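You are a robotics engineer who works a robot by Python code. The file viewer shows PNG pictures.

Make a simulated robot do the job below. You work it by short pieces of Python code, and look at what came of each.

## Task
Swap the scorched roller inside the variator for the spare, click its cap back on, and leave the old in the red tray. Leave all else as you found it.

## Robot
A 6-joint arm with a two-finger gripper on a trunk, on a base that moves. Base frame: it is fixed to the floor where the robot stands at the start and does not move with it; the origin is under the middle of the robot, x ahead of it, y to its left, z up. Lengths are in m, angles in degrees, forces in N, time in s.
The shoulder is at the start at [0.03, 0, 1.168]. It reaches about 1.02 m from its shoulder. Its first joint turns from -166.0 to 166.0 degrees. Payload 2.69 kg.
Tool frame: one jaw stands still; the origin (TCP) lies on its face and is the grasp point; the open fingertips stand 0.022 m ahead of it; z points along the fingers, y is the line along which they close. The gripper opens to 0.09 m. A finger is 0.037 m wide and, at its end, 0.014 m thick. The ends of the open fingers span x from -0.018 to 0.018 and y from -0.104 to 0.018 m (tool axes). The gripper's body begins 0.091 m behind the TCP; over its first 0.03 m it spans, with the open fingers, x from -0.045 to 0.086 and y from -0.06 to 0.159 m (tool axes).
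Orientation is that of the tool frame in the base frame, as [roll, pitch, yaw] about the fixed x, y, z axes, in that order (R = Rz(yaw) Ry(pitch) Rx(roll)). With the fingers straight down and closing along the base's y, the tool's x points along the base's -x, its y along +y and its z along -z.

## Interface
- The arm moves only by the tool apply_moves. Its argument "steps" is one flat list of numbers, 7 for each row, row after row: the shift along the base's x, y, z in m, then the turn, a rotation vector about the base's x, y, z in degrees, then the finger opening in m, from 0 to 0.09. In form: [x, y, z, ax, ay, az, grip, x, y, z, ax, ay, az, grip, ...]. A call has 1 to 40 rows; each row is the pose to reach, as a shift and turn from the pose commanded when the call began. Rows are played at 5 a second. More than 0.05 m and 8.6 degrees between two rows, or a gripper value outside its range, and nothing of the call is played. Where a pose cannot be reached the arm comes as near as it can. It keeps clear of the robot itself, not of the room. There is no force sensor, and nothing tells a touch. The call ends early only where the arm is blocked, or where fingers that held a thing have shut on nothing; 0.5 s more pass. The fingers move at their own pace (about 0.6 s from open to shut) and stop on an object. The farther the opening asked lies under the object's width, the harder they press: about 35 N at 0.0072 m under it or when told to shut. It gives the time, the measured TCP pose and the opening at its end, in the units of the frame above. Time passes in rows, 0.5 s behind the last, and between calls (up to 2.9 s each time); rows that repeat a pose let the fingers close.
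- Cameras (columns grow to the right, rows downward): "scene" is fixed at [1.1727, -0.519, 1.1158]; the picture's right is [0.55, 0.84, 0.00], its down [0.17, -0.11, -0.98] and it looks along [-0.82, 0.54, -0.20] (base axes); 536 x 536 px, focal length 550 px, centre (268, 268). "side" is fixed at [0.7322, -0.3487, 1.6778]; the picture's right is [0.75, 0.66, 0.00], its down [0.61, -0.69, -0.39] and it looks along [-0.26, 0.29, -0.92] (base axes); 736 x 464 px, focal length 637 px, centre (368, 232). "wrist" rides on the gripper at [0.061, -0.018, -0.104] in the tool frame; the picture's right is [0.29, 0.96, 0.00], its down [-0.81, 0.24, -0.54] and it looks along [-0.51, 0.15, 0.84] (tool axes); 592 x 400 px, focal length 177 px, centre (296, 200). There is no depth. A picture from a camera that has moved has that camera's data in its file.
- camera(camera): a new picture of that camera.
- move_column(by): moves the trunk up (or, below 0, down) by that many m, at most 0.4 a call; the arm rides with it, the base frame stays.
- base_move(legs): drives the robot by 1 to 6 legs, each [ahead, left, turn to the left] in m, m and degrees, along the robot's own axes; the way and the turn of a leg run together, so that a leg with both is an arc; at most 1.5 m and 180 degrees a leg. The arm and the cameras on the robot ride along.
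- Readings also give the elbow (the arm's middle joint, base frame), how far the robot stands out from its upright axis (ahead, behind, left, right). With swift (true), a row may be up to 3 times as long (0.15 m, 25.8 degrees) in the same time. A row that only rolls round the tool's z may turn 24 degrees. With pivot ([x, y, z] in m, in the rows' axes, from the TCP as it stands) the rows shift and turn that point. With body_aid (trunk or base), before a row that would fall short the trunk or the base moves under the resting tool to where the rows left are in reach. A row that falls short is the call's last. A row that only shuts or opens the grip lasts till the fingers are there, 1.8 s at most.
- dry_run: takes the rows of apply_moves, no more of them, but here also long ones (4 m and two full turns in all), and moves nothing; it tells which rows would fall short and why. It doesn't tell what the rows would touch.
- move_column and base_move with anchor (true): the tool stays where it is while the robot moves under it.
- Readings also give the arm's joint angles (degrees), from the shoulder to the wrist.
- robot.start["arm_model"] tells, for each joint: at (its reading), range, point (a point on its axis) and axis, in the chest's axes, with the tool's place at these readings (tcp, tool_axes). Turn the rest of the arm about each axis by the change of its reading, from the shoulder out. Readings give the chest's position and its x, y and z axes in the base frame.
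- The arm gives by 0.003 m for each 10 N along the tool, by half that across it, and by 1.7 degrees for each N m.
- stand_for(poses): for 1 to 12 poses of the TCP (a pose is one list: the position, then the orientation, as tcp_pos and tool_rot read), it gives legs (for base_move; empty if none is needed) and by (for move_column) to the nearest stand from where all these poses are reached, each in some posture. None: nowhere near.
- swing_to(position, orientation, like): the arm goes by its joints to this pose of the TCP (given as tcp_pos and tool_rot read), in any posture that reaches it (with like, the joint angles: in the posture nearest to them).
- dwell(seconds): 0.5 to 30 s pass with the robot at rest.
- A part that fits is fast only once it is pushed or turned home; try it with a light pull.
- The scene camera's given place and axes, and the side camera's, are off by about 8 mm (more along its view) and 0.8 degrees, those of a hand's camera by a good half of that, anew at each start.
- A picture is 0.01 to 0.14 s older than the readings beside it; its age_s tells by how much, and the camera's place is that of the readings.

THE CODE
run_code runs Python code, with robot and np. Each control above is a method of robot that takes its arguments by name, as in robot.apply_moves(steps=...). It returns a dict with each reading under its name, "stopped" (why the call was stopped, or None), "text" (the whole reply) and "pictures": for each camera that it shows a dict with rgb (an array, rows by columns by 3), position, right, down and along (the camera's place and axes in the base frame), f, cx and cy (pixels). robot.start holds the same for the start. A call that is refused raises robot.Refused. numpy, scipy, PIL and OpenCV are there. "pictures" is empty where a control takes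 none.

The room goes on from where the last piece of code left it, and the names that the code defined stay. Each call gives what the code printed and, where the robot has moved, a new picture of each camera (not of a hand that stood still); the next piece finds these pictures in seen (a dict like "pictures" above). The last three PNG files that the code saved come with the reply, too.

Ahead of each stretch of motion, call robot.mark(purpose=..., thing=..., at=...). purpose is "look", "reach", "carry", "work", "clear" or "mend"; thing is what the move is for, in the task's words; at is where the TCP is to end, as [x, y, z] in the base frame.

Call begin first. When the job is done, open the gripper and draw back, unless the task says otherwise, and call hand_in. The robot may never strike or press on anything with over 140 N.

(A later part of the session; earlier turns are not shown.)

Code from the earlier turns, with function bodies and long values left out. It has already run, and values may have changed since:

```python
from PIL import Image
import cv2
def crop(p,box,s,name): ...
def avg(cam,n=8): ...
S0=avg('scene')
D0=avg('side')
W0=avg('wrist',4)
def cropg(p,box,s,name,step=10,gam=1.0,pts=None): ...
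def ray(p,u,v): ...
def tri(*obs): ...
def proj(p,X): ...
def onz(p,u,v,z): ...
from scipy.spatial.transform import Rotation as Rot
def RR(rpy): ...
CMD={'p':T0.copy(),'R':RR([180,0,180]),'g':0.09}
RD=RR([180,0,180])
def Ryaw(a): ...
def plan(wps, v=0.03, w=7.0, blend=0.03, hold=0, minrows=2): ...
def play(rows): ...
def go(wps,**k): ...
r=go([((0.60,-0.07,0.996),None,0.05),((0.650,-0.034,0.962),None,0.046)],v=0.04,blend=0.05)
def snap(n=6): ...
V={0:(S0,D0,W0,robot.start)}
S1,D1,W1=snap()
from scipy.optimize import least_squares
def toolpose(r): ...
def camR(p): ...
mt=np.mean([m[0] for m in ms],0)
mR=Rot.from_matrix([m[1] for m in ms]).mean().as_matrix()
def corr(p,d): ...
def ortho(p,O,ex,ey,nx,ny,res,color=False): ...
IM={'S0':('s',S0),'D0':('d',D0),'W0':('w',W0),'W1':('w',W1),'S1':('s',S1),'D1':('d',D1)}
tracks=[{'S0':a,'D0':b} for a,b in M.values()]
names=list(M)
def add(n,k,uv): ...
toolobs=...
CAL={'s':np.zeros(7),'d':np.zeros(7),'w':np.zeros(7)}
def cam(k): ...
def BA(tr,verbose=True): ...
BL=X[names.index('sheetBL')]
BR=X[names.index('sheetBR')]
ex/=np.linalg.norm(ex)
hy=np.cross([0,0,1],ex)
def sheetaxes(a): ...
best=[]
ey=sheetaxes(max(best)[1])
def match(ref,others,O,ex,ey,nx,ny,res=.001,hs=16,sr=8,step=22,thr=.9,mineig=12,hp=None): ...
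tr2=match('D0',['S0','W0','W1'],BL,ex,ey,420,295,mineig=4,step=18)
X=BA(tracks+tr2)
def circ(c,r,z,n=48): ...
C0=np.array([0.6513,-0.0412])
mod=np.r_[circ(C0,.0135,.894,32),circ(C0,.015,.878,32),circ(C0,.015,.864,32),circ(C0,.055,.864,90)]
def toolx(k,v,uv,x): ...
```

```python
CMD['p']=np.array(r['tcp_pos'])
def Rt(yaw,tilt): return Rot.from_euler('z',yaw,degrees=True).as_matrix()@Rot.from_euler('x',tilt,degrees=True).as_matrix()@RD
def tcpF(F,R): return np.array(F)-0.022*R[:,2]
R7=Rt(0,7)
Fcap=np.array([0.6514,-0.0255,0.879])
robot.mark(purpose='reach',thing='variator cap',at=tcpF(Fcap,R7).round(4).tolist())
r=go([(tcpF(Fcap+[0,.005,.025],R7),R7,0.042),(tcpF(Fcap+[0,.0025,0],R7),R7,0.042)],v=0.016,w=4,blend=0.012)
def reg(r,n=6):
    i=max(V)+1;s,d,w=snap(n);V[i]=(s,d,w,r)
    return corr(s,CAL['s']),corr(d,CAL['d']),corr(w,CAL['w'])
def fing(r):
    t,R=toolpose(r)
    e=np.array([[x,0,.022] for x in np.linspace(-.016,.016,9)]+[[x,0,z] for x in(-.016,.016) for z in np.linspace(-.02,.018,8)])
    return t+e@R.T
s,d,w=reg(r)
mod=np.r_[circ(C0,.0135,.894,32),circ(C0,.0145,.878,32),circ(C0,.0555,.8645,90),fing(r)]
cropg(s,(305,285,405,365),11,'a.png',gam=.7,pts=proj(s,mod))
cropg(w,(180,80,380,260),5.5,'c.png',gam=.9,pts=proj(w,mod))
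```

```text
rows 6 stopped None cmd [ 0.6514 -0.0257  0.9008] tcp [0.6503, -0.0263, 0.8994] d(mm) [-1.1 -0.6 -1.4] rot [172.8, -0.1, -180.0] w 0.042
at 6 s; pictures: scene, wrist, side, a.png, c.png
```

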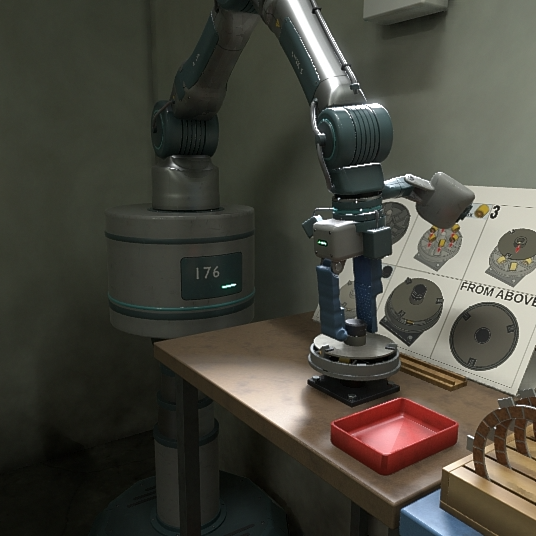

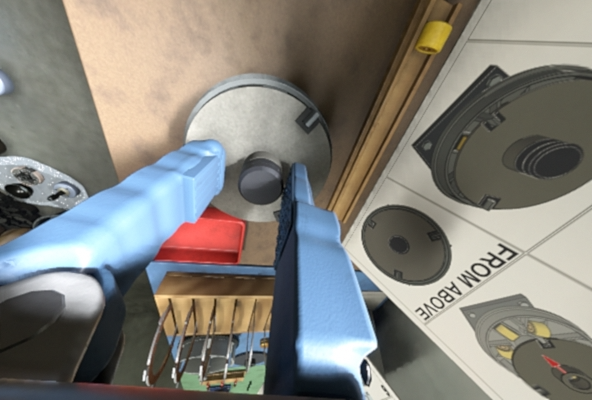

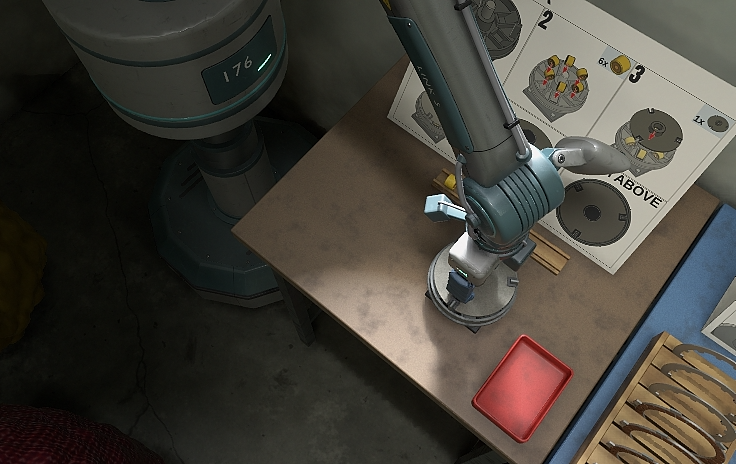

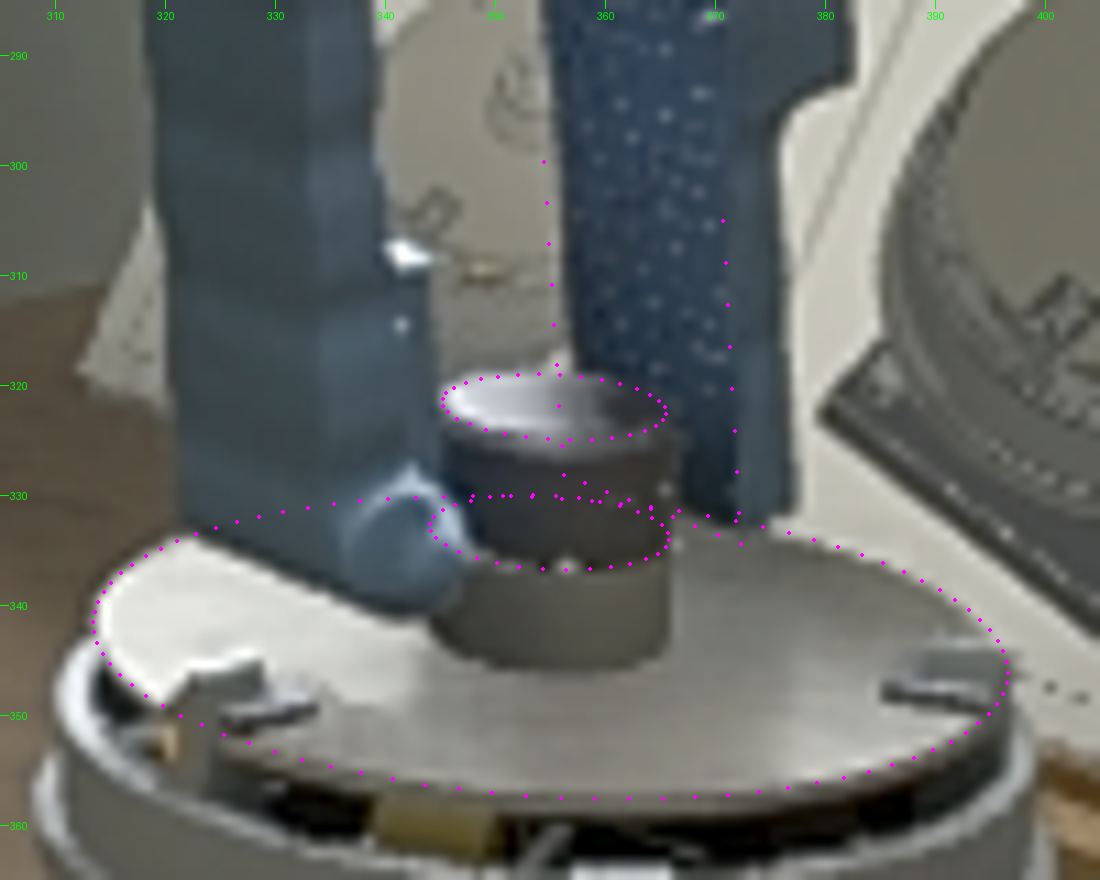

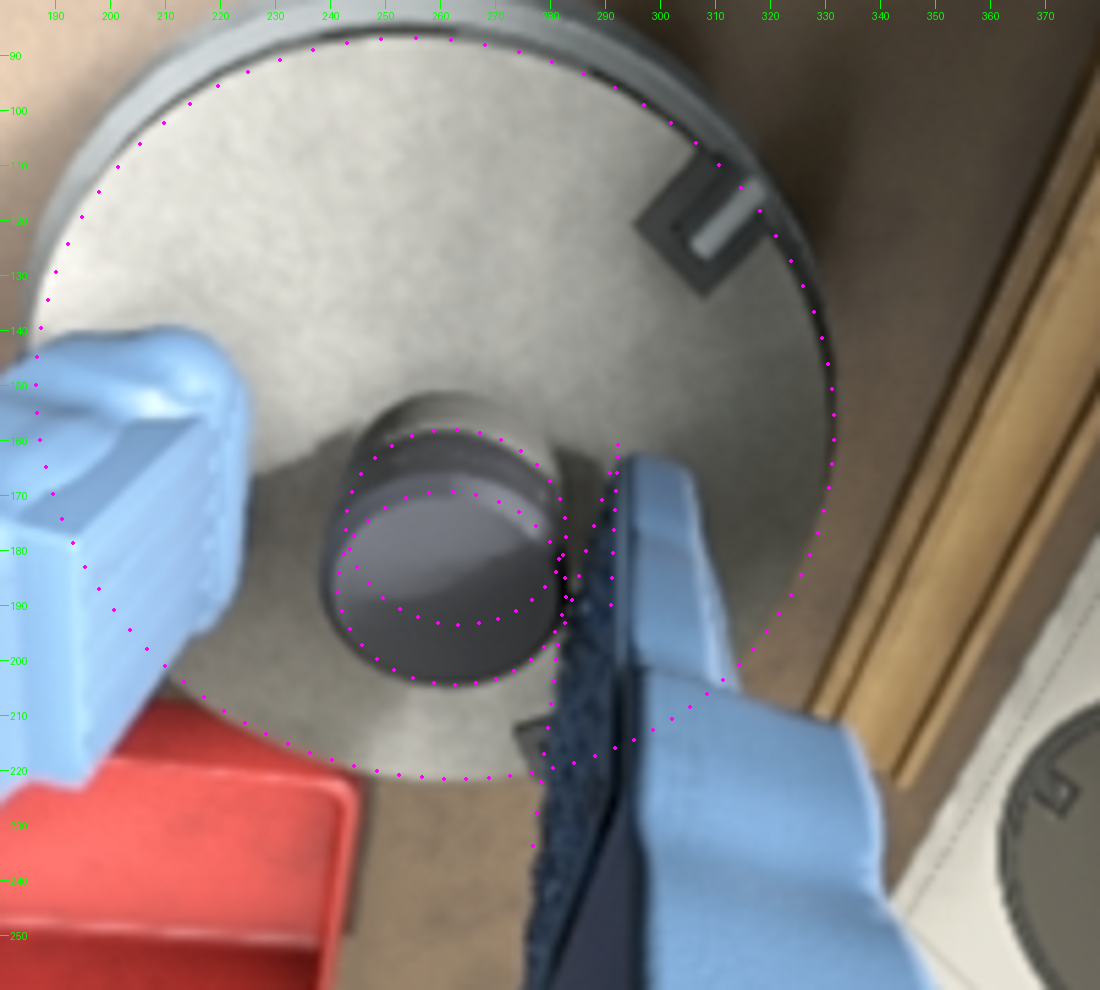

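```python
TE={}
def tp(v):
    t,R=toolpose(V[v][3]);e=TE.get(v,np.zeros(6))
    return t+e[:3],Rot.from_rotvec(e[3:]).as_matrix()@R
def cam(k):
    v=int(k[1:])
    if k[0]=='S':return corr(V[v][0],CAL['s'])
    if k[0]=='D':return corr(V[v][1],CAL['d'])
    t,R=tp(v);p=dict(V[v][2]);p['position']=t+R@mt;p['right'],p['down'],p['along']=(R@mR).T
    return corr(p,CAL['w'])
FG=np.zeros(4)
def BA(tr,views,verbose=True):
    keys=sorted({k for t in tr for k in t})
    UV=np.full((len(keys),len(tr),2),np.nan)
    for i,t in enumerate(tr):
        for k,uv in t.items(): UV[keys.index(k),i]=uv
    ok=~np.isnan(UV[...,0]);UV0=np.nan_to_num(UV)
    def res(x,out=False):
        for i,c in enumerate('sdw'):CAL[c]=x[7*i:7*i+7].copy()
        for i,v in enumerate(views):TE[v]=x[25+6*i:31+6*i].copy()
        C={k:cam(k) for k in set(keys)|{o[0] for o in toolobs}}
        A=np.zeros((len(tr),3,3));b=np.zeros((len(tr),3))
        for j,k in enumerate(keys):
            p=C[k];d=p['along']+np.outer((UV0[j,:,0]-p['cx'])/p['f'],p['right'])+np.outer((UV0[j,:,1]-p['cy'])/p['f'],p['down']);d/=np.linalg.norm(d,axis=1)[:,None]
            Mm=(np.eye(3)-d[:,:,None]*d[:,None,:])*(ok[j]*(0.3 if k=='W0' else 1))[:,None,None];A+=Mm;b+=Mm@p['position']
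        X=np.linalg.solve(A,b[...,None])[...,0]
        rs=[((proj(C[k],X[ok[j]])-UV[j][ok[j]])/0.4).ravel() for j,k in enumerate(keys)]
        hw,th,dz,dy=x[21:25];rt=[];FG[:]=x[21:25]
        for k,v,(sx,sy),uv in toolobs:
            t,R=tp(v)
            rt.append((proj(C[k],t+R@np.array([sx*(0.016+hw),dy+sy*(0.01+th),0.022+dz]))-uv)/0.7)
        pr=np.r_[x[0:7]/[.006,.006,.012,.01,.01,.01,.002],x[7:14]/[.006,.006,.012,.01,.01,.01,.002],x[14:21]/[.005,.005,.006,.006,.006,.006,.002],x[21:25]/[.003,.004,.001,.0004],x[25:]/np.tile([.0005]*3+[.002]*3,len(views))]
        if out:return X,rs,rt
        rr=np.concatenate(rs);rr=np.sign(rr)*np.sqrt(2*(np.sqrt(1+rr**2)-1))
        return np.r_[rr,np.ravel(rt),pr]
    s=least_squares(res,np.r_[CAL['s'],CAL['d'],CAL['w'],FG,np.concatenate([TE.get(v,np.zeros(6)) for v in views])],x_scale=0.003)
    X,rs,rt=res(s.x,True)
    if verbose:
        for c in 'sdw':print(c,CAL[c][:3]*1e3,np.degrees(CAL[c][3:6]),CAL[c][6])
        print('finger',s.x[21:25]*1e3,'TE',{k:np.round(v*1e3,1).tolist() for k,v in TE.items()})
        print('rms',{k:(len(a)//2,round(float(np.sqrt(np.mean(a**2))*.4),2)) for k,a in zip(keys,rs) if len(a)});print('tool',np.round(np.array(rt)*.7,1).tolist())
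    return X
add('captop','W2',(261.3,187.5));add('rib3','W2',(318.3,112.3));add('rail_end','W2',(344.3,223.5));add('sheetBR','W2',(340.7,243))
toolobs+= [('S2',2,(-1,0),(372.3,333.2)),('S2',2,(-1,1),(377.8,331.5))]
tr2=match('D0',['S0','W0','W1','W2'],BL,ex,ey,420,295,mineig=4,step=18)
tr3=match('D0',['W1','W2'],np.array([0.45,-0.19,0.799]),np.array([1.,0,0]),np.array([0,1.,0]),130,240,mineig=.01,step=18,hp=8,thr=.75)
print(len(tr2),len(tr3))
X=BA(tracks+tr2+tr3,[0,1,2])
for n,x in zip(names,X):print(n,x)
print('table',np.median(X[-len(tr3):],0), X[-len(tr3):,2])
for v in (0,1,2):
    t,R=tp(v);print(v,t,'F',t+.022*R[:,2],Rot.from_matrix(R).as_euler('xyz',degrees=True))
```

```text
143 1
s [ -1.8993   6.2417 -11.5495] [ 0.2969 -0.136  -0.1431] -3.015729379325095e-06
d [-2.4698 -2.1803  2.7595] [ 0.2683  0.0263 -0.1013] -0.0005256216605265696
w [ 7.1371 -0.6346  6.0328] [-0.3655 -0.0657  0.2338] 0.0003855128427320458
finger [-0.3779 -0.0339 -0.2465 -0.0198] TE {0: [0.1, -0.0, 0.2, -0.2, -2.2, -0.2], 1: [-0.4, -0.0, -0.3, 1.2, 1.8, -0.9], 2: [0.3, 0.1, 0.2, -0.8, -0.6, 0.7]}
rms {'D0': (155, 0.14), 'S0': (141, 0.16), 'W0': (90, 0.24), 'W1': (49, 0.21), 'W2': (40, 0.45)}
tool [[-0.5, -1.7], [0.2, 0.3], [0.3, 0.0], [0.4, -0.5], [-0.4, 0.8], [-0.2, -0.7], [0.4, 0.4], [-1.2, 0.2], [-0.0, 0.2], [0.6, -0.8], [0.3, 0.5], [0.3, 0.1]]
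captop [ 0.6508 -0.0415  0.8933]
platec [ 0.6514 -0.0414  0.8634]
basecorner_top [ 0.6964 -0.0843  0.8054]
basecorner2 [ 0.608  -0.0874  0.8056]
ribR [ 0.6994 -0.0115  0.8706]
ribL [ 0.6531 -0.0989  0.8704]
tablecorner [ 0.3247 -0.2022  0.7972]
sheetBL [0.3727 0.1013 0.8033]
sheetBR [0.7922 0.1168 0.8013]
rail_end [0.733  0.093  0.8098]
rib3 [ 0.6007 -0.014   0.8681]
table [ 0.5457 -0.0401  0.7983] [0.7983]
0 [ 0.3304 -0.3478  0.9961] F [ 0.3303 -0.3478  0.9741] [179.9092  -0.0717 179.9891]
1 [ 0.6507 -0.0321  0.9633] F [ 0.6507 -0.0321  0.9413] [179.9335  -0.0041 179.7456]
2 [ 0.6506 -0.0262  0.8996] F [ 0.6506 -0.0235  0.8777] [ 172.8463   -0.0631 -179.9602]
at 6 s; pictures: none, as the robot has not moved
```

```python
def toolx(k,uv,x):
    t,R=tp(int(k[1:]));o,d=ray(cam(k),*uv);o=R.T@(o-t);d=R.T@d
    return o+d*(x-o[0])/d[0]
for x in (-.011,-.013,-.016):
    print(x,toolx('S2',(341.7,335),x),toolx('S2',(341.7,341.3),x),toolx('S2',(347.5,335),x),'|',toolx('S1',(336.7,283.8),x),toolx('S1',(342.7,283.5),x))
def knuckle(w,piv=np.array([-.046,-.084]),k0=np.array([-.0525,.0085]),rad=.0075):
    L=np.linalg.norm(k0-piv);y=-(w+rad);return np.array([0,y,piv[1]+np.sqrt(L*L-(y-piv[0])**2)])
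for tilt in (7,8,9,10): print(tilt,(Rt(0,tilt)@(knuckle(.028)-[0,0,.022])))
```

```text
-0.011 [-0.011  -0.0494  0.0095] [-0.011  -0.0501  0.0181] [-0.011  -0.0397  0.0125] | [-0.011  -0.0525  0.0096] [-0.011  -0.0426  0.0105]
-0.013 [-0.013  -0.051   0.0084] [-0.013  -0.0517  0.017 ] [-0.013  -0.0413  0.0114] | [-0.013  -0.0542  0.009 ] [-0.013  -0.0444  0.0099]
-0.016 [-0.016  -0.0534  0.0068] [-0.016  -0.0542  0.0153] [-0.016  -0.0438  0.0098] | [-0.016  -0.0567  0.0081] [-0.016  -0.0469  0.009 ]
7 [-0.     -0.0369  0.0094]
8 [-0.     -0.0371  0.0088]
9 [-0.     -0.0372  0.0081]
10 [-0.     -0.0374  0.0075]
at 6 s; pictures: none, as the robot has not moved
```

```python
CMD['p']=tp(2)[0].copy()
Fcap=np.array([0.6512,-0.0258,0.8787])
d=tcpF(Fcap,R7)-CMD['p']
r=play([[*d,0,0,0,0.036],[*d,0,0,0,0.031],[*d,0,0,0,0.026],[*d,0,0,0,0.018]])
s,d,w=reg(r)
C0=np.array([0.6512,-0.0415])
mod=np.r_[circ(C0,.0135,.8935,32),circ(C0,.0145,.8775,32),circ(C0,.0555,.864,90),fing(r)]
cropg(s,(305,285,405,365),9,'a.png',gam=.7,pts=proj(s,mod))
cropg(w,(200,110,340,240),7,'c.png',gam=.9,pts=proj(w,mod))
```

```text
rows 4 stopped None cmd [ 0.6512 -0.0285  0.9005] tcp [0.6511, -0.029, 0.9007] d(mm) [-0.1 -0.5  0.2] rot [172.7, 0.1, 179.9] w 0.0285
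at 7 s; pictures: scene, wrist, side, a.png, c.png
```

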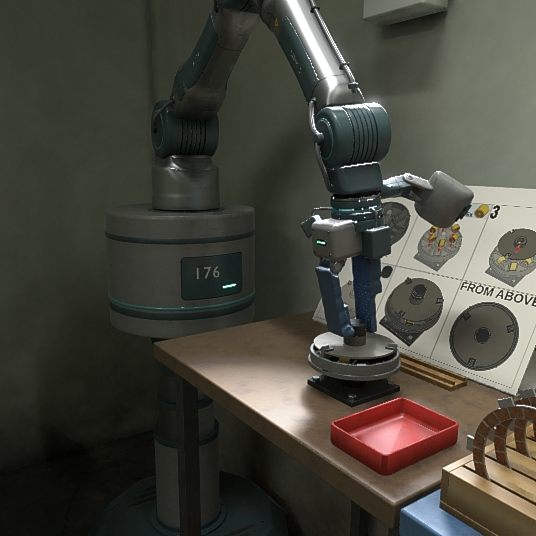

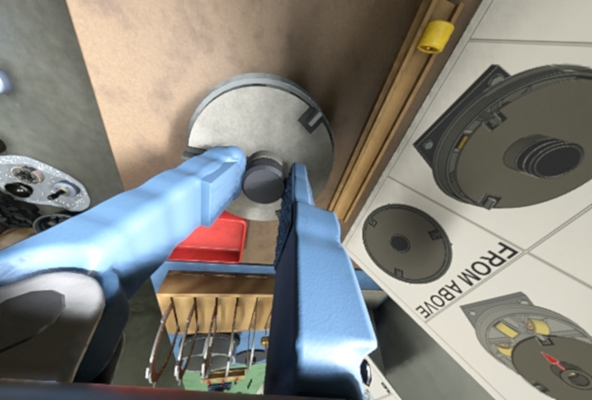

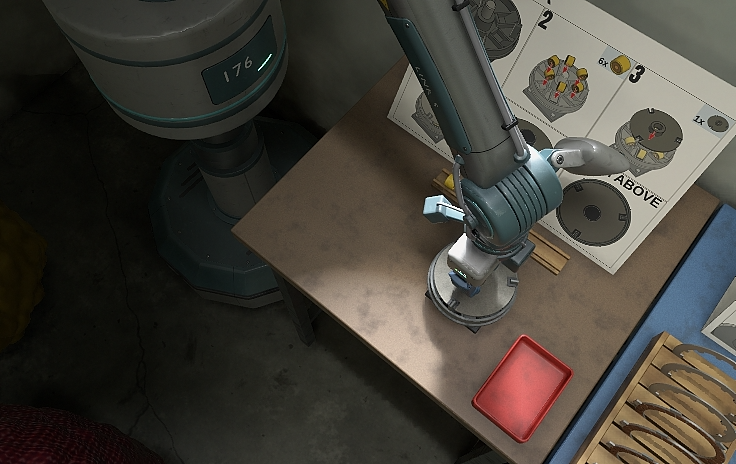

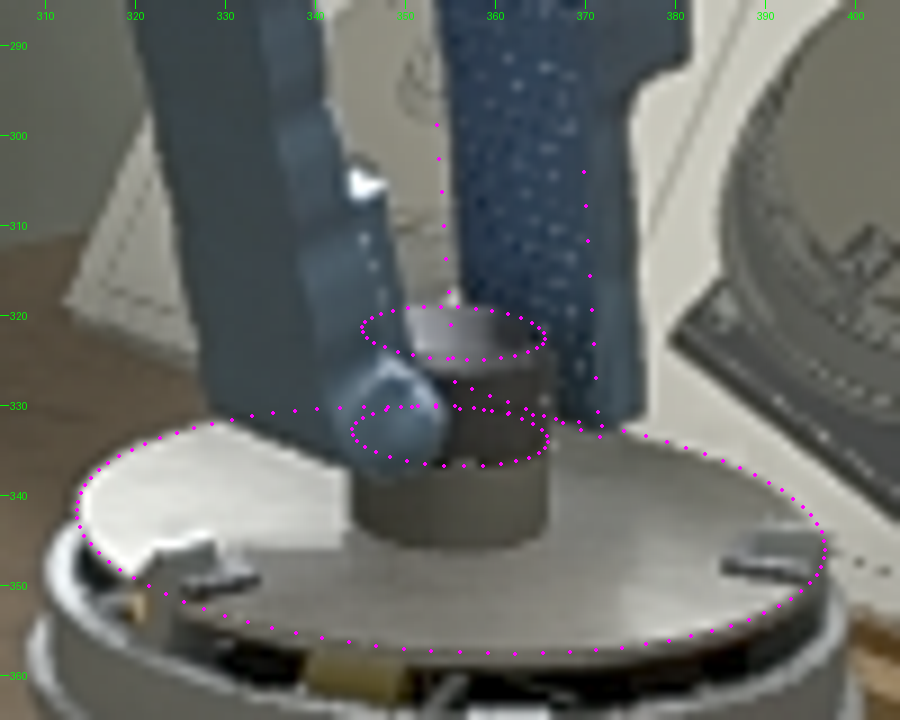

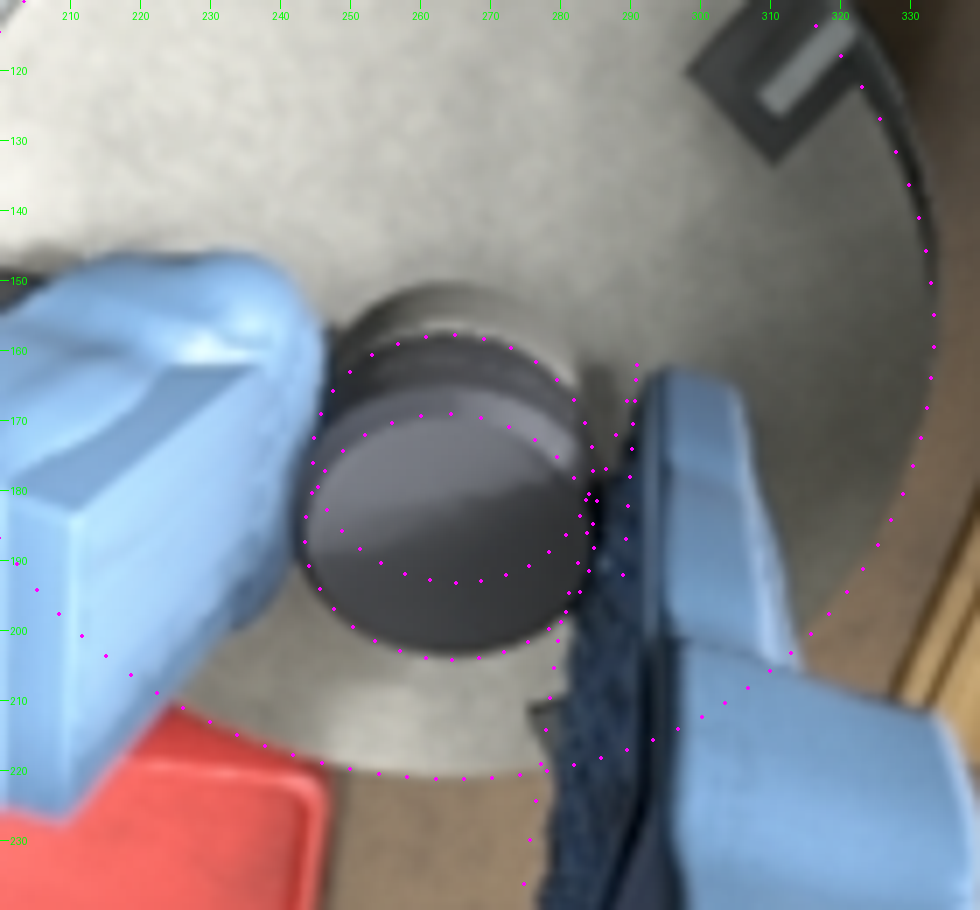

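```python
CAPGRASP=dict(CMD)
robot.mark(purpose='work',thing='variator cap',at=(CMD['p']+[0,0,.028]).round(4).tolist())
r=play([[0,0,z,0,0,0,0.018] for z in (.002,.005,.008,.011,.015,.021,.028)])
s,d,w=reg(r)
mod=np.r_[circ(C0,.0135,.8935+.028,32),circ(C0,.0145,.8775+.028,32),circ(C0,.0555,.864,90),fing(r)]
cropg(s,(300,275,410,410),7,'a.png',gam=.7,pts=proj(s,mod))
cropg(w,(200,110,340,240),7,'c.png',gam=.9,pts=proj(w,mod))
```

```text
rows 7 stopped None cmd [ 0.6512 -0.0285  0.9285] tcp [0.6504, -0.0301, 0.9301] d(mm) [-0.8 -1.6  1.6] rot [172.9, 0.2, 180.0] w 0.0285
at 9 s; pictures: scene, wrist, side, a.png, c.png
```

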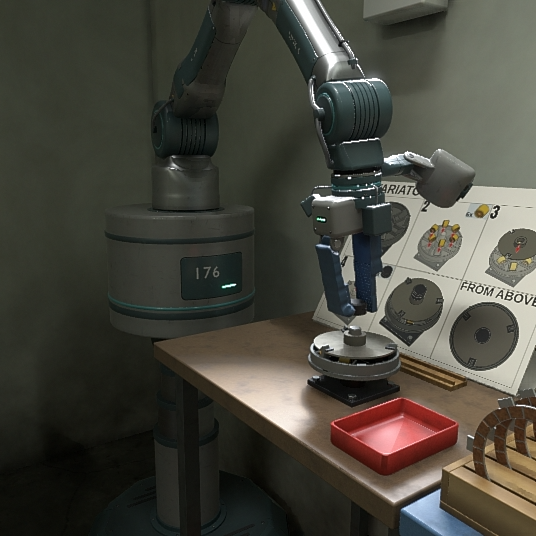

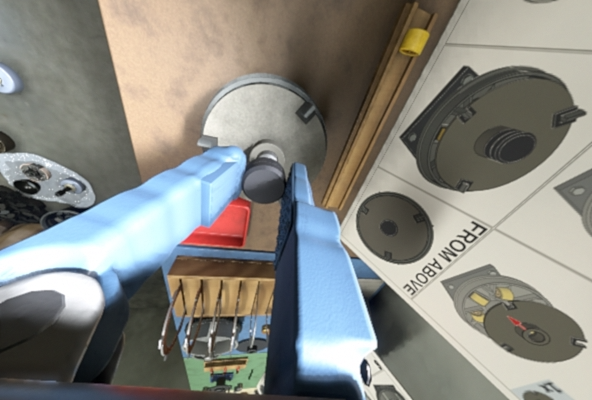

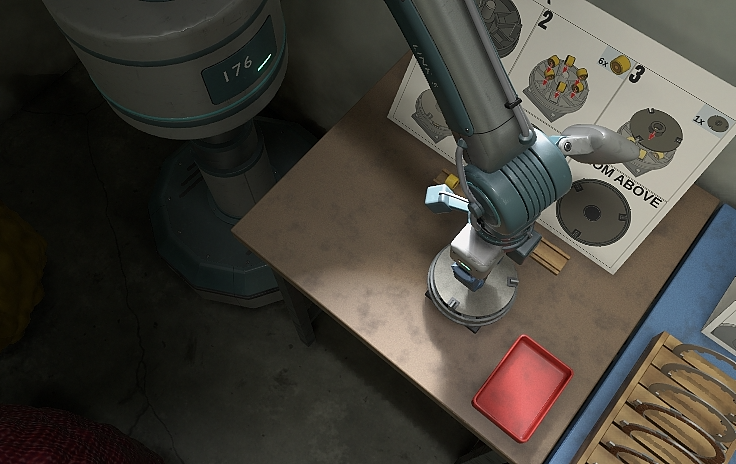

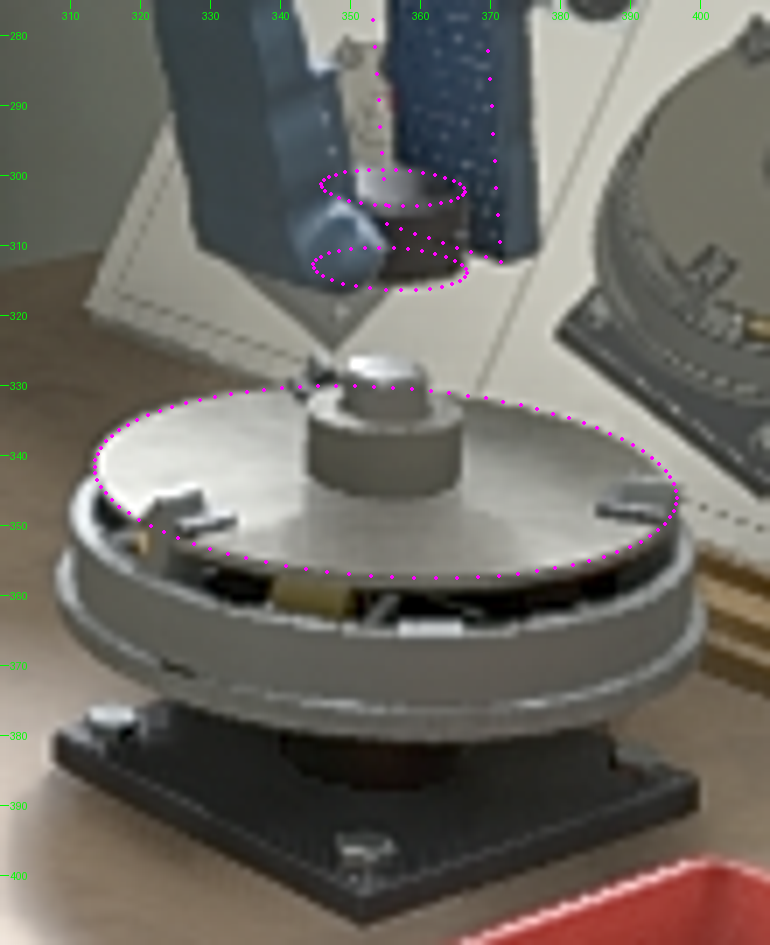

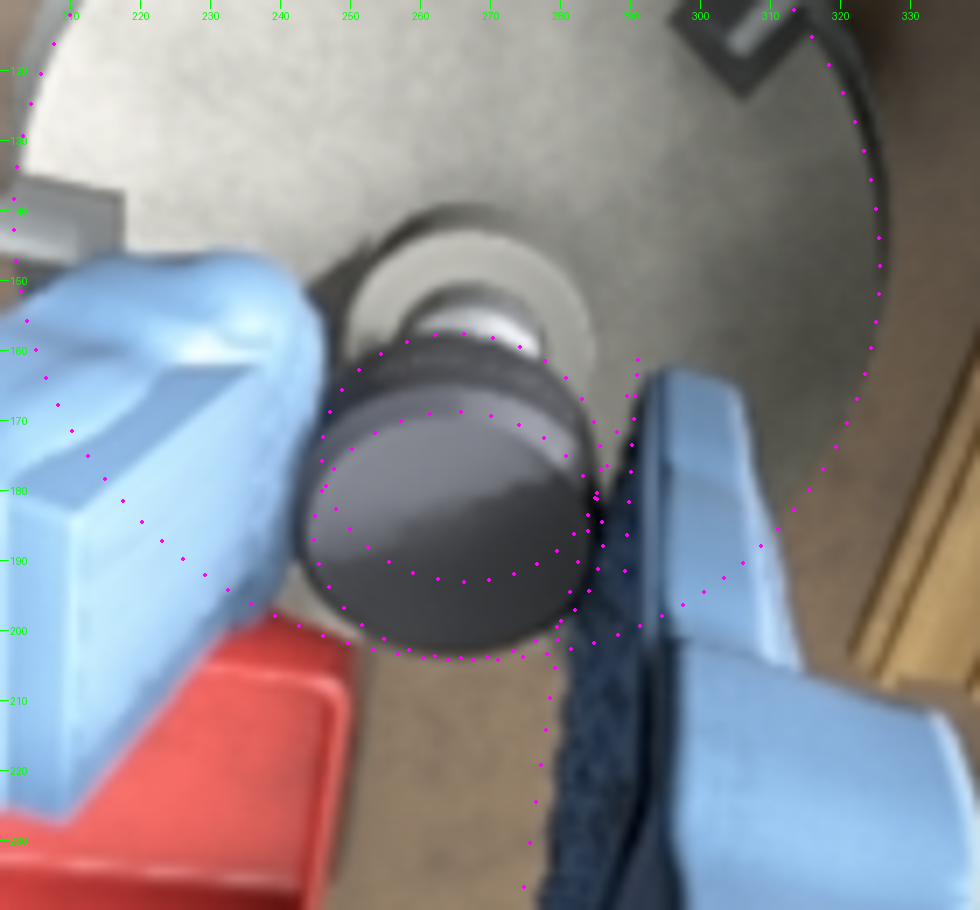

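```python
Pc=np.array([0.565,-0.122,0.8215])
robot.mark(purpose='carry',thing='variator cap',at=Pc.tolist())
r=go([((0.572,-0.115,0.9285),None,None),(Pc+[0,0,.04],None,None),(Pc,None,None)],v=0.028,blend=0.035)
s,d,w=reg(r)
Cc=Pc[:2]+C0-CAPGRASP['p'][:2]
mod=np.r_[circ(Cc,.0135,.8145,32),circ(Cc,.0145,.7985,32),fing(r)]
u,v=proj(s,[*Cc,.81]).astype(int)
cropg(s,(u-45,v-45,u+45,v+30),11,'a.png',gam=.7,pts=proj(s,mod))
cropg(w,(200,110,340,240),7,'c.png',gam=.9,pts=proj(w,mod))
```

```text
rows 10 stopped None cmd [ 0.565  -0.122   0.8215] tcp [0.563, -0.1243, 0.8226] d(mm) [-2.  -2.3  1.1] rot [173.0, -0.2, -180.0] w 0.0285
at 12 s; pictures: scene, wrist, side, a.png, c.png
```

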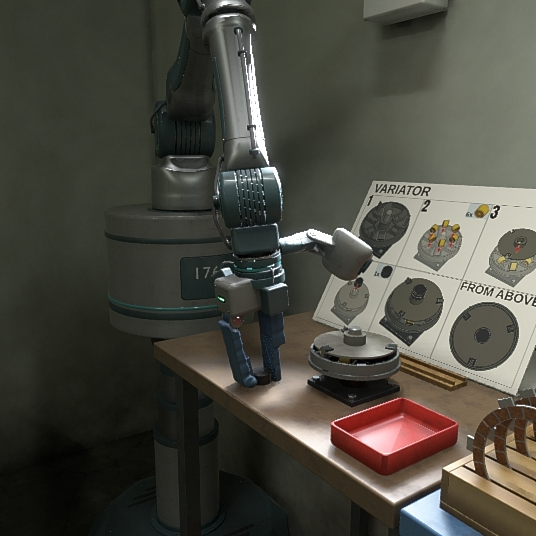

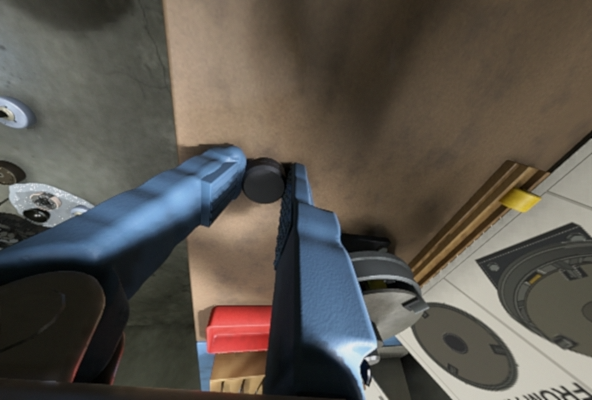

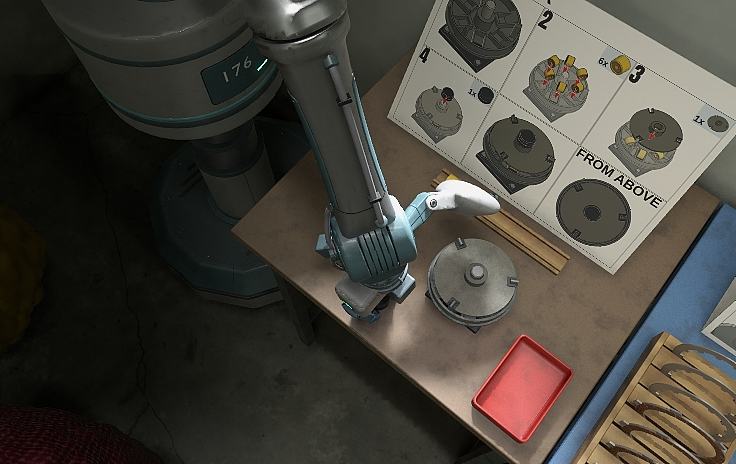

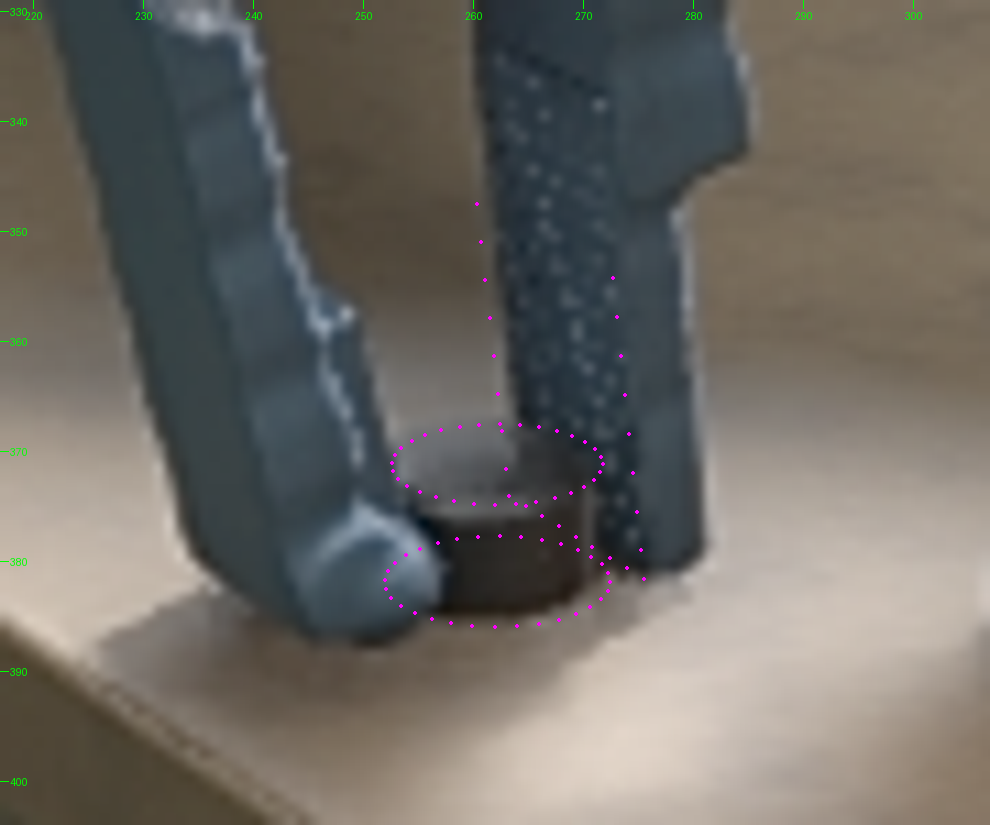

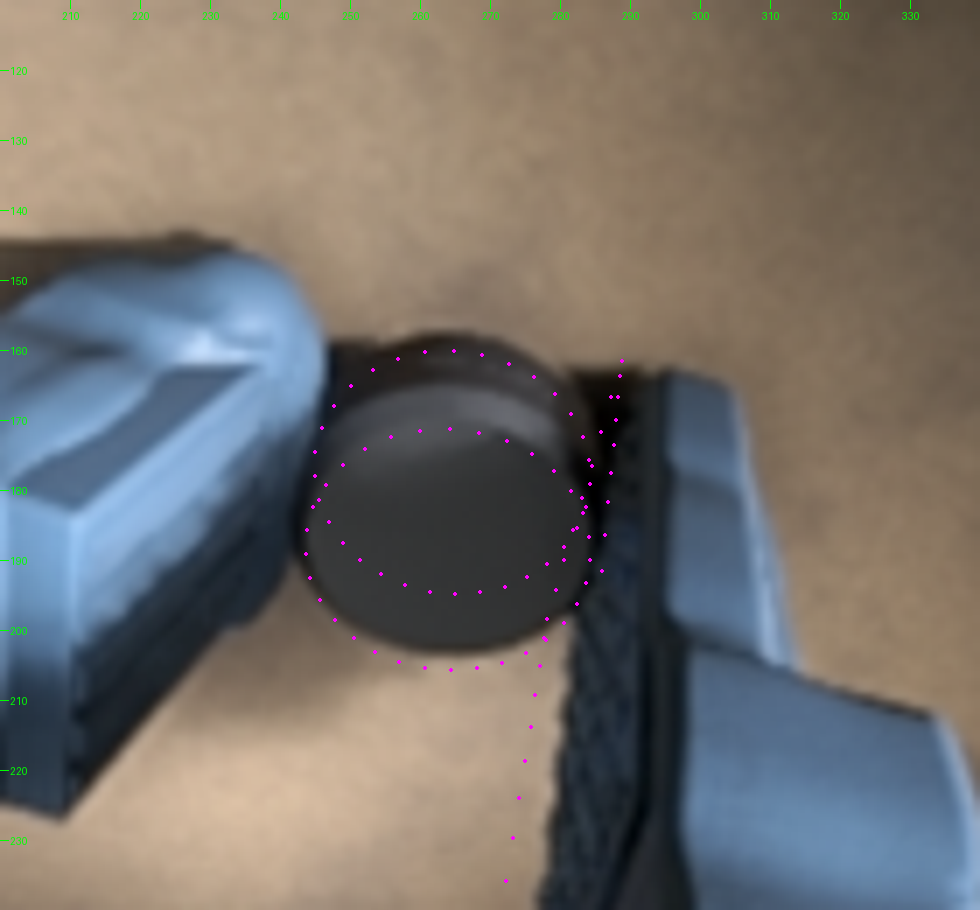

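```python
def wpose(w):
    R=camR(w)@mR.T;R=Rot.from_matrix(R).as_matrix();return w['position']-R@mt,R
for v in V:
    t,R=wpose(V[v][2]);print(v,t,Rot.from_matrix(R).as_euler('xyz',degrees=True).round(2),V[v][3]['tcp_pos'],V[v][3]['tool_rot'],V[v][3]['chest position'],V[v][3]['chest axes'][2])
t,R=wpose(seen['wrist']);print(t,Rot.from_matrix(R).as_euler('xyz',degrees=True).round(2))
q=robot.camera(camera='wrist');print(q.keys(),q['text']);t,R=wpose(q['pictures']['wrist']);print(t,Rot.from_matrix(R).as_euler('xyz',degrees=True).round(2))
s2,d2,w2=snap()
for a,b in ((w2,V[5][2]),):
    A=cv2.cvtColor(a['rgb'],cv2.COLOR_RGB2GRAY).astype(np.float32)[200:390,420:590];B=cv2.cvtColor(b['rgb'],cv2.COLOR_RGB2GRAY).astype(np.float32)[200:390,420:590]
    print(cv2.phaseCorrelate(A,B))
cropg(w2,(330,130,592,400),4,'c.png',gam=.7)
```

```text
0 [ 0.3303 -0.3479  0.9959] [-180.     -0.1   179.99] [0.3303, -0.3478, 0.9959] [179.9, -0.2, 180.0] [0.0028, -0.0029, 1.1678] [0.0019, -0.0018, 1.0]
1 [ 0.6511 -0.032   0.9636] [179.9   -0.   179.81] [0.6511, -0.0321, 0.9636] [180.0, 0.1, 179.8] [0.0039, -0.0002, 1.1665] [0.0036, -0.0002, 1.0]
2 [ 0.6505 -0.0263  0.9012] [ 172.95   -0.07 -179.9 ] [0.6503, -0.0263, 0.8994] [172.8, -0.1, -180.0] [0.0042, -0.0003, 1.1665] [0.0039, -0.0003, 1.0]
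3 [ 0.6508 -0.0282  0.9004] [ 172.84    0.18 -179.92] [0.6511, -0.029, 0.9007] [172.7, 0.1, 179.9] [0.0045, 0.0004, 1.1669] [0.0042, -0.0001, 1.0]
4 [ 0.6512 -0.0289  0.9284] [ 172.96    0.1  -179.98] [0.6504, -0.0301, 0.9301] [172.9, 0.2, 180.0] [0.0033, -0.0007, 1.1669] [0.0036, -0.0003, 1.0]
5 [ 0.5627 -0.1219  0.8223] [ 173.05   -0.11 -179.95] [0.563, -0.1243, 0.8226] [173.0, -0.2, -180.0] [0.0035, -0.0004, 1.1671] [0.0035, -0.0008, 1.0]
[ 0.5627 -0.1219  0.8223] [ 173.05   -0.11 -179.95]
dict_keys(['stopped', 'text', 'taken', 'pictures']) taken
[ 0.5627 -0.1219  0.8223] [ 173.05   -0.11 -179.95]
((-0.00050769205290635, 0.004274078481898869), 1.0096594557166099)
at 12 s; pictures: c.png
```

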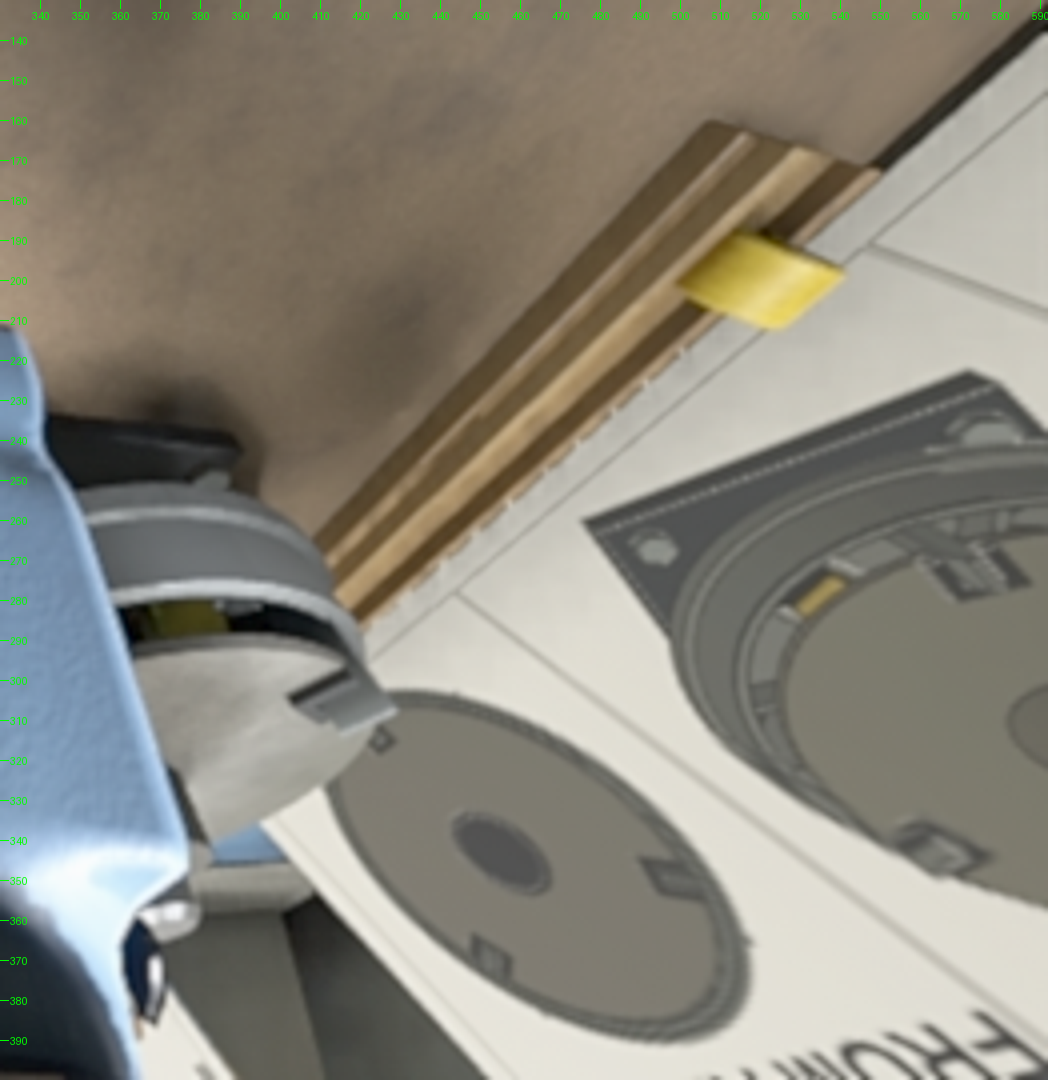

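```python
def tp(v):
    t,R=wpose(V[v][2]);e=TE.get(v,np.zeros(6))
    return t+e[:3],Rot.from_rotvec(e[3:]).as_matrix()@R
for n in ('rail_end','sheetBR'): tracks[names.index(n)].pop('W2',None)
add('captop','W3',(264,186.5));add('rib3','W3',(320.7,112));add('rib3','W5',(428.5,307.5))
toolobs+= [('S3',3,(-1,0),(371.5,332.8)),('S3',3,(-1,1),(376.7,331.3)),('S4',4,(-1,0),(372,312.7)),('S4',4,(-1,1),(377.3,311.5)),('S5',5,(-1,0),(275.8,381.3)),('S5',5,(-1,1),(281.3,379.5))]
TE.clear()
tr2=match('D0',['S0','W0','W1','W2','W3','W4','W5'],BL,ex,ey,420,295,mineig=4,step=18)
tr3=match('W1',['W2','W3','W4','W5','D0'],np.array([0.45,-0.19,0.799]),np.array([1.,0,0]),np.array([0,1.,0]),130,240,mineig=.005,step=18,hp=5,thr=.75)
print(len(tr2),len(tr3))
TR=tracks+tr2+tr3
X=BA(TR,[0,1,2,3,4,5])
for n,x in zip(names,X):print(n,x)
print('table',X[-len(tr3):,2])
for v in V:
    t,R=tp(v);print(v,t,'F',t+.022*R[:,2],Rot.from_matrix(R).as_euler('xyz',degrees=True))
def fing(v):
    t,R=tp(v)
    e=np.array([[x,0,.022] for x in np.linspace(-.016,.016,9)]+[[x,0,z] for x in(-.016,.016) for z in np.linspace(-.02,.018,8)])
    return t+e@R.T
C0=X[0,:2].copy()
mod=np.r_[circ(C0,.008,.886,24),circ(C0,.0145,.8775,32),circ(C0,.0145,.8645,32),circ(C0,.0555,.8645,90),fing(4)]
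cropg(cam('S4'),(305,295,405,365),11,'a.png',gam=.7,pts=proj(cam('S4'),mod))
```

```text
144 3
s [ -1.304    8.0439 -11.1508] [ 0.4535 -0.1633 -0.1911] 7.3642660578035666e-06
d [-2.2394 -0.7056  2.5892] [ 0.4067  0.0152 -0.1165] -0.0004017193958824025
w [ 6.408  -0.4396  6.5539] [-0.3104  0.201   0.3562] 5.9854594688523814e-05
finger [-0.5282 -0.193  -0.3827 -0.0138] TE {0: [0.0, 0.2, 0.2, 0.0, -0.9, -0.1], 1: [-0.5, -0.2, -0.3, 0.0, 0.9, 0.4], 2: [-0.1, 0.4, -0.8, -1.2, 1.2, 0.4], 3: [0.1, 0.4, 0.5, 0.6, 0.5, 0.2], 4: [0.1, -0.2, 0.6, 1.7, -1.4, 0.6], 5: [0.3, -0.7, -0.3, -0.6, -0.7, -1.8]}
rms {'D0': (158, 0.12), 'S0': (141, 0.11), 'W0': (90, 0.26), 'W1': (51, 0.13), 'W2': (38, 0.12), 'W3': (37, 0.11), 'W4': (49, 0.16), 'W5': (8, 0.55)}
tool [[-0.6, -1.6], [0.0, 0.3], [0.0, 0.1], [0.5, -0.5], [-0.5, 0.7], [-0.2, -0.8], [0.4, 0.4], [-1.5, 0.2], [-0.2, 0.2], [0.3, -0.6], [0.1, 0.0], [-0.1, -0.3], [0.3, 0.3], [0.5, -0.3], [0.1, 0.5], [0.2, -0.3], [0.3, 0.4], [0.5, -0.1]]
captop [ 0.6507 -0.0413  0.8938]
platec [ 0.6511 -0.0409  0.8637]
basecorner_top [ 0.6959 -0.0836  0.8055]
basecorner2 [ 0.6076 -0.0867  0.8058]
ribR [ 0.6991 -0.011   0.8708]
ribL [ 0.6528 -0.0983  0.8705]
tablecorner [ 0.3244 -0.2016  0.7977]
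sheetBL [0.3723 0.1017 0.8044]
sheetBR [0.7929 0.1159 0.8046]
rail_end [0.7321 0.0942 0.8094]
rib3 [ 0.6005 -0.0145  0.8712]
table [0.8    0.7997 0.7989]
0 [ 0.3303 -0.3477  0.9961] F [ 0.3303 -0.3477  0.9741] [179.9986  -0.0438 179.9814]
1 [ 0.6507 -0.0321  0.9633] F [ 0.6506 -0.0321  0.9413] [179.8985  -0.052  179.8351]
2 [ 0.6504 -0.0259  0.9004] F [ 0.6503 -0.0232  0.8786] [ 173.0156   -0.1325 -179.8832]
3 [ 0.6509 -0.0278  0.901 ] F [ 0.651  -0.025   0.8791] [ 172.8043    0.1497 -179.9099]
4 [ 0.6514 -0.0291  0.929 ] F [ 0.6514 -0.0264  0.9072] [ 172.8609    0.1814 -179.9526]
5 [ 0.5631 -0.1226  0.8221] F [ 0.5631 -0.1199  0.8002] [173.0864  -0.0648 179.9493]
at 12 s; pictures: a.png
```

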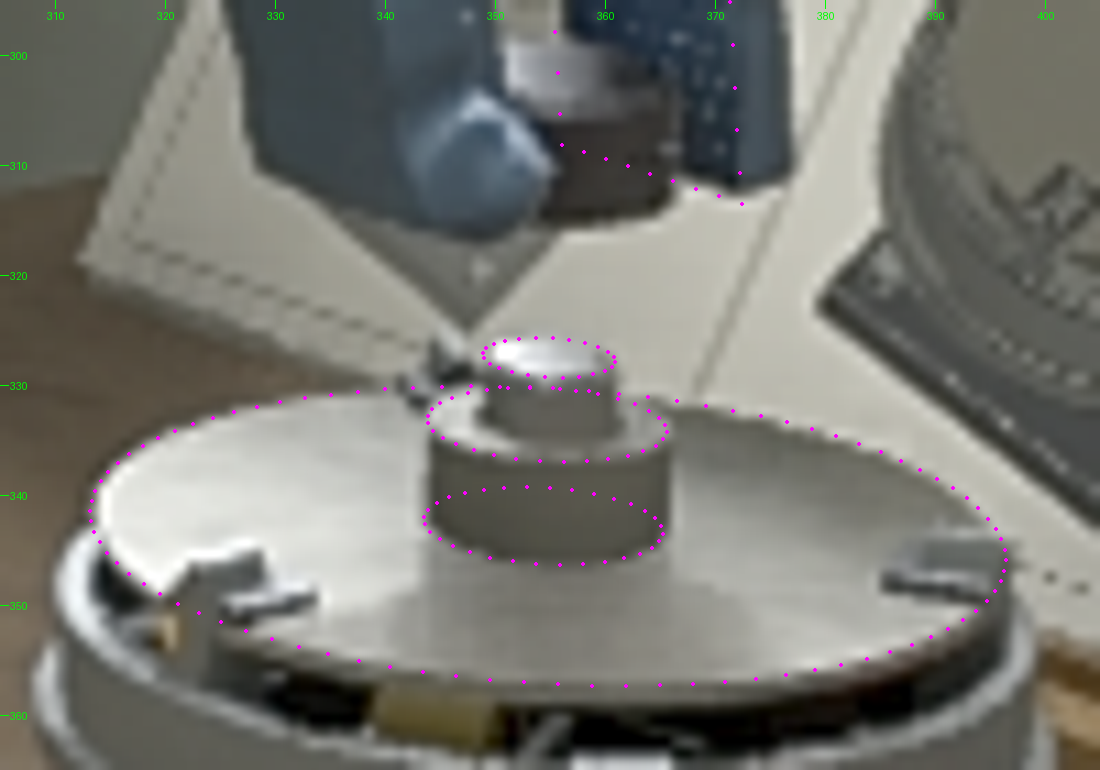

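```python
CAPDOWN=dict(CMD)
robot.mark(purpose='clear',thing='variator cap',at=[0.565,-0.12,0.9])
r=play([[-.001,0,0,0,0,0,0.029],[-.001,0.0005,0,0,0,0,0.037],[-.001,0.002,0.001,0,0,0,0.037]])
R8=Rt(0,8)
Fhub=np.array([0.6512,-0.0252,0.8657])
robot.mark(purpose='reach',thing='variator plate',at=tcpF(Fhub,R8).round(4).tolist())
r=go([((0.564,-0.119,0.935),None,None),(tcpF(Fhub+[0,.004,.047],R8),R8,None),(tcpF(Fhub+[0,.003,.0015],R8),R8,None)],v=0.026,blend=0.028)
def reg(r,n=6):
    i=max(V)+1;s,d,w=snap(n);V[i]=(s,d,w,r)
    t,R=tp(i);print('view',i,'settled',t,'d(mm)',np.round((t-CMD['p'])*1e3,1),'drot',Rot.from_matrix(R@CMD['R'].T).as_rotvec(degrees=True).round(2))
    return i,cam(f'S{i}'),cam(f'D{i}'),cam(f'W{i}')
i,s,d,w=reg(r)
C0=np.array([0.651,-0.0411])
mod=np.r_[circ(C0,.008,.886,24),circ(C0,.0145,.8775,32),circ(C0,.0555,.8645,90),fing(i)]
cropg(s,(305,295,405,365),11,'a.png',gam=.7,pts=proj(s,mod))
cropg(w,(200,110,340,240),7,'c.png',gam=.9,pts=proj(w,mod))
```

```text
rows 3 stopped None cmd [ 0.564  -0.12    0.8225] tcp [0.5637, -0.1216, 0.8221] d(mm) [-0.3 -1.6 -0.4] rot [173.1, -0.2, -179.9] w 0.0369
rows 13 stopped None cmd [ 0.6512 -0.0253  0.889 ] tcp [0.6502, -0.0262, 0.8882] d(mm) [-1.  -0.9 -0.8] rot [172.1, 0.0, 179.9] w 0.0369
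view 6 settled [ 0.6504 -0.0265  0.8882] d(mm) [-0.8 -1.2 -0.8] drot [-0.05  0.   -0.02]
at 16 s; pictures: scene, wrist, side, a.png, c.png
```

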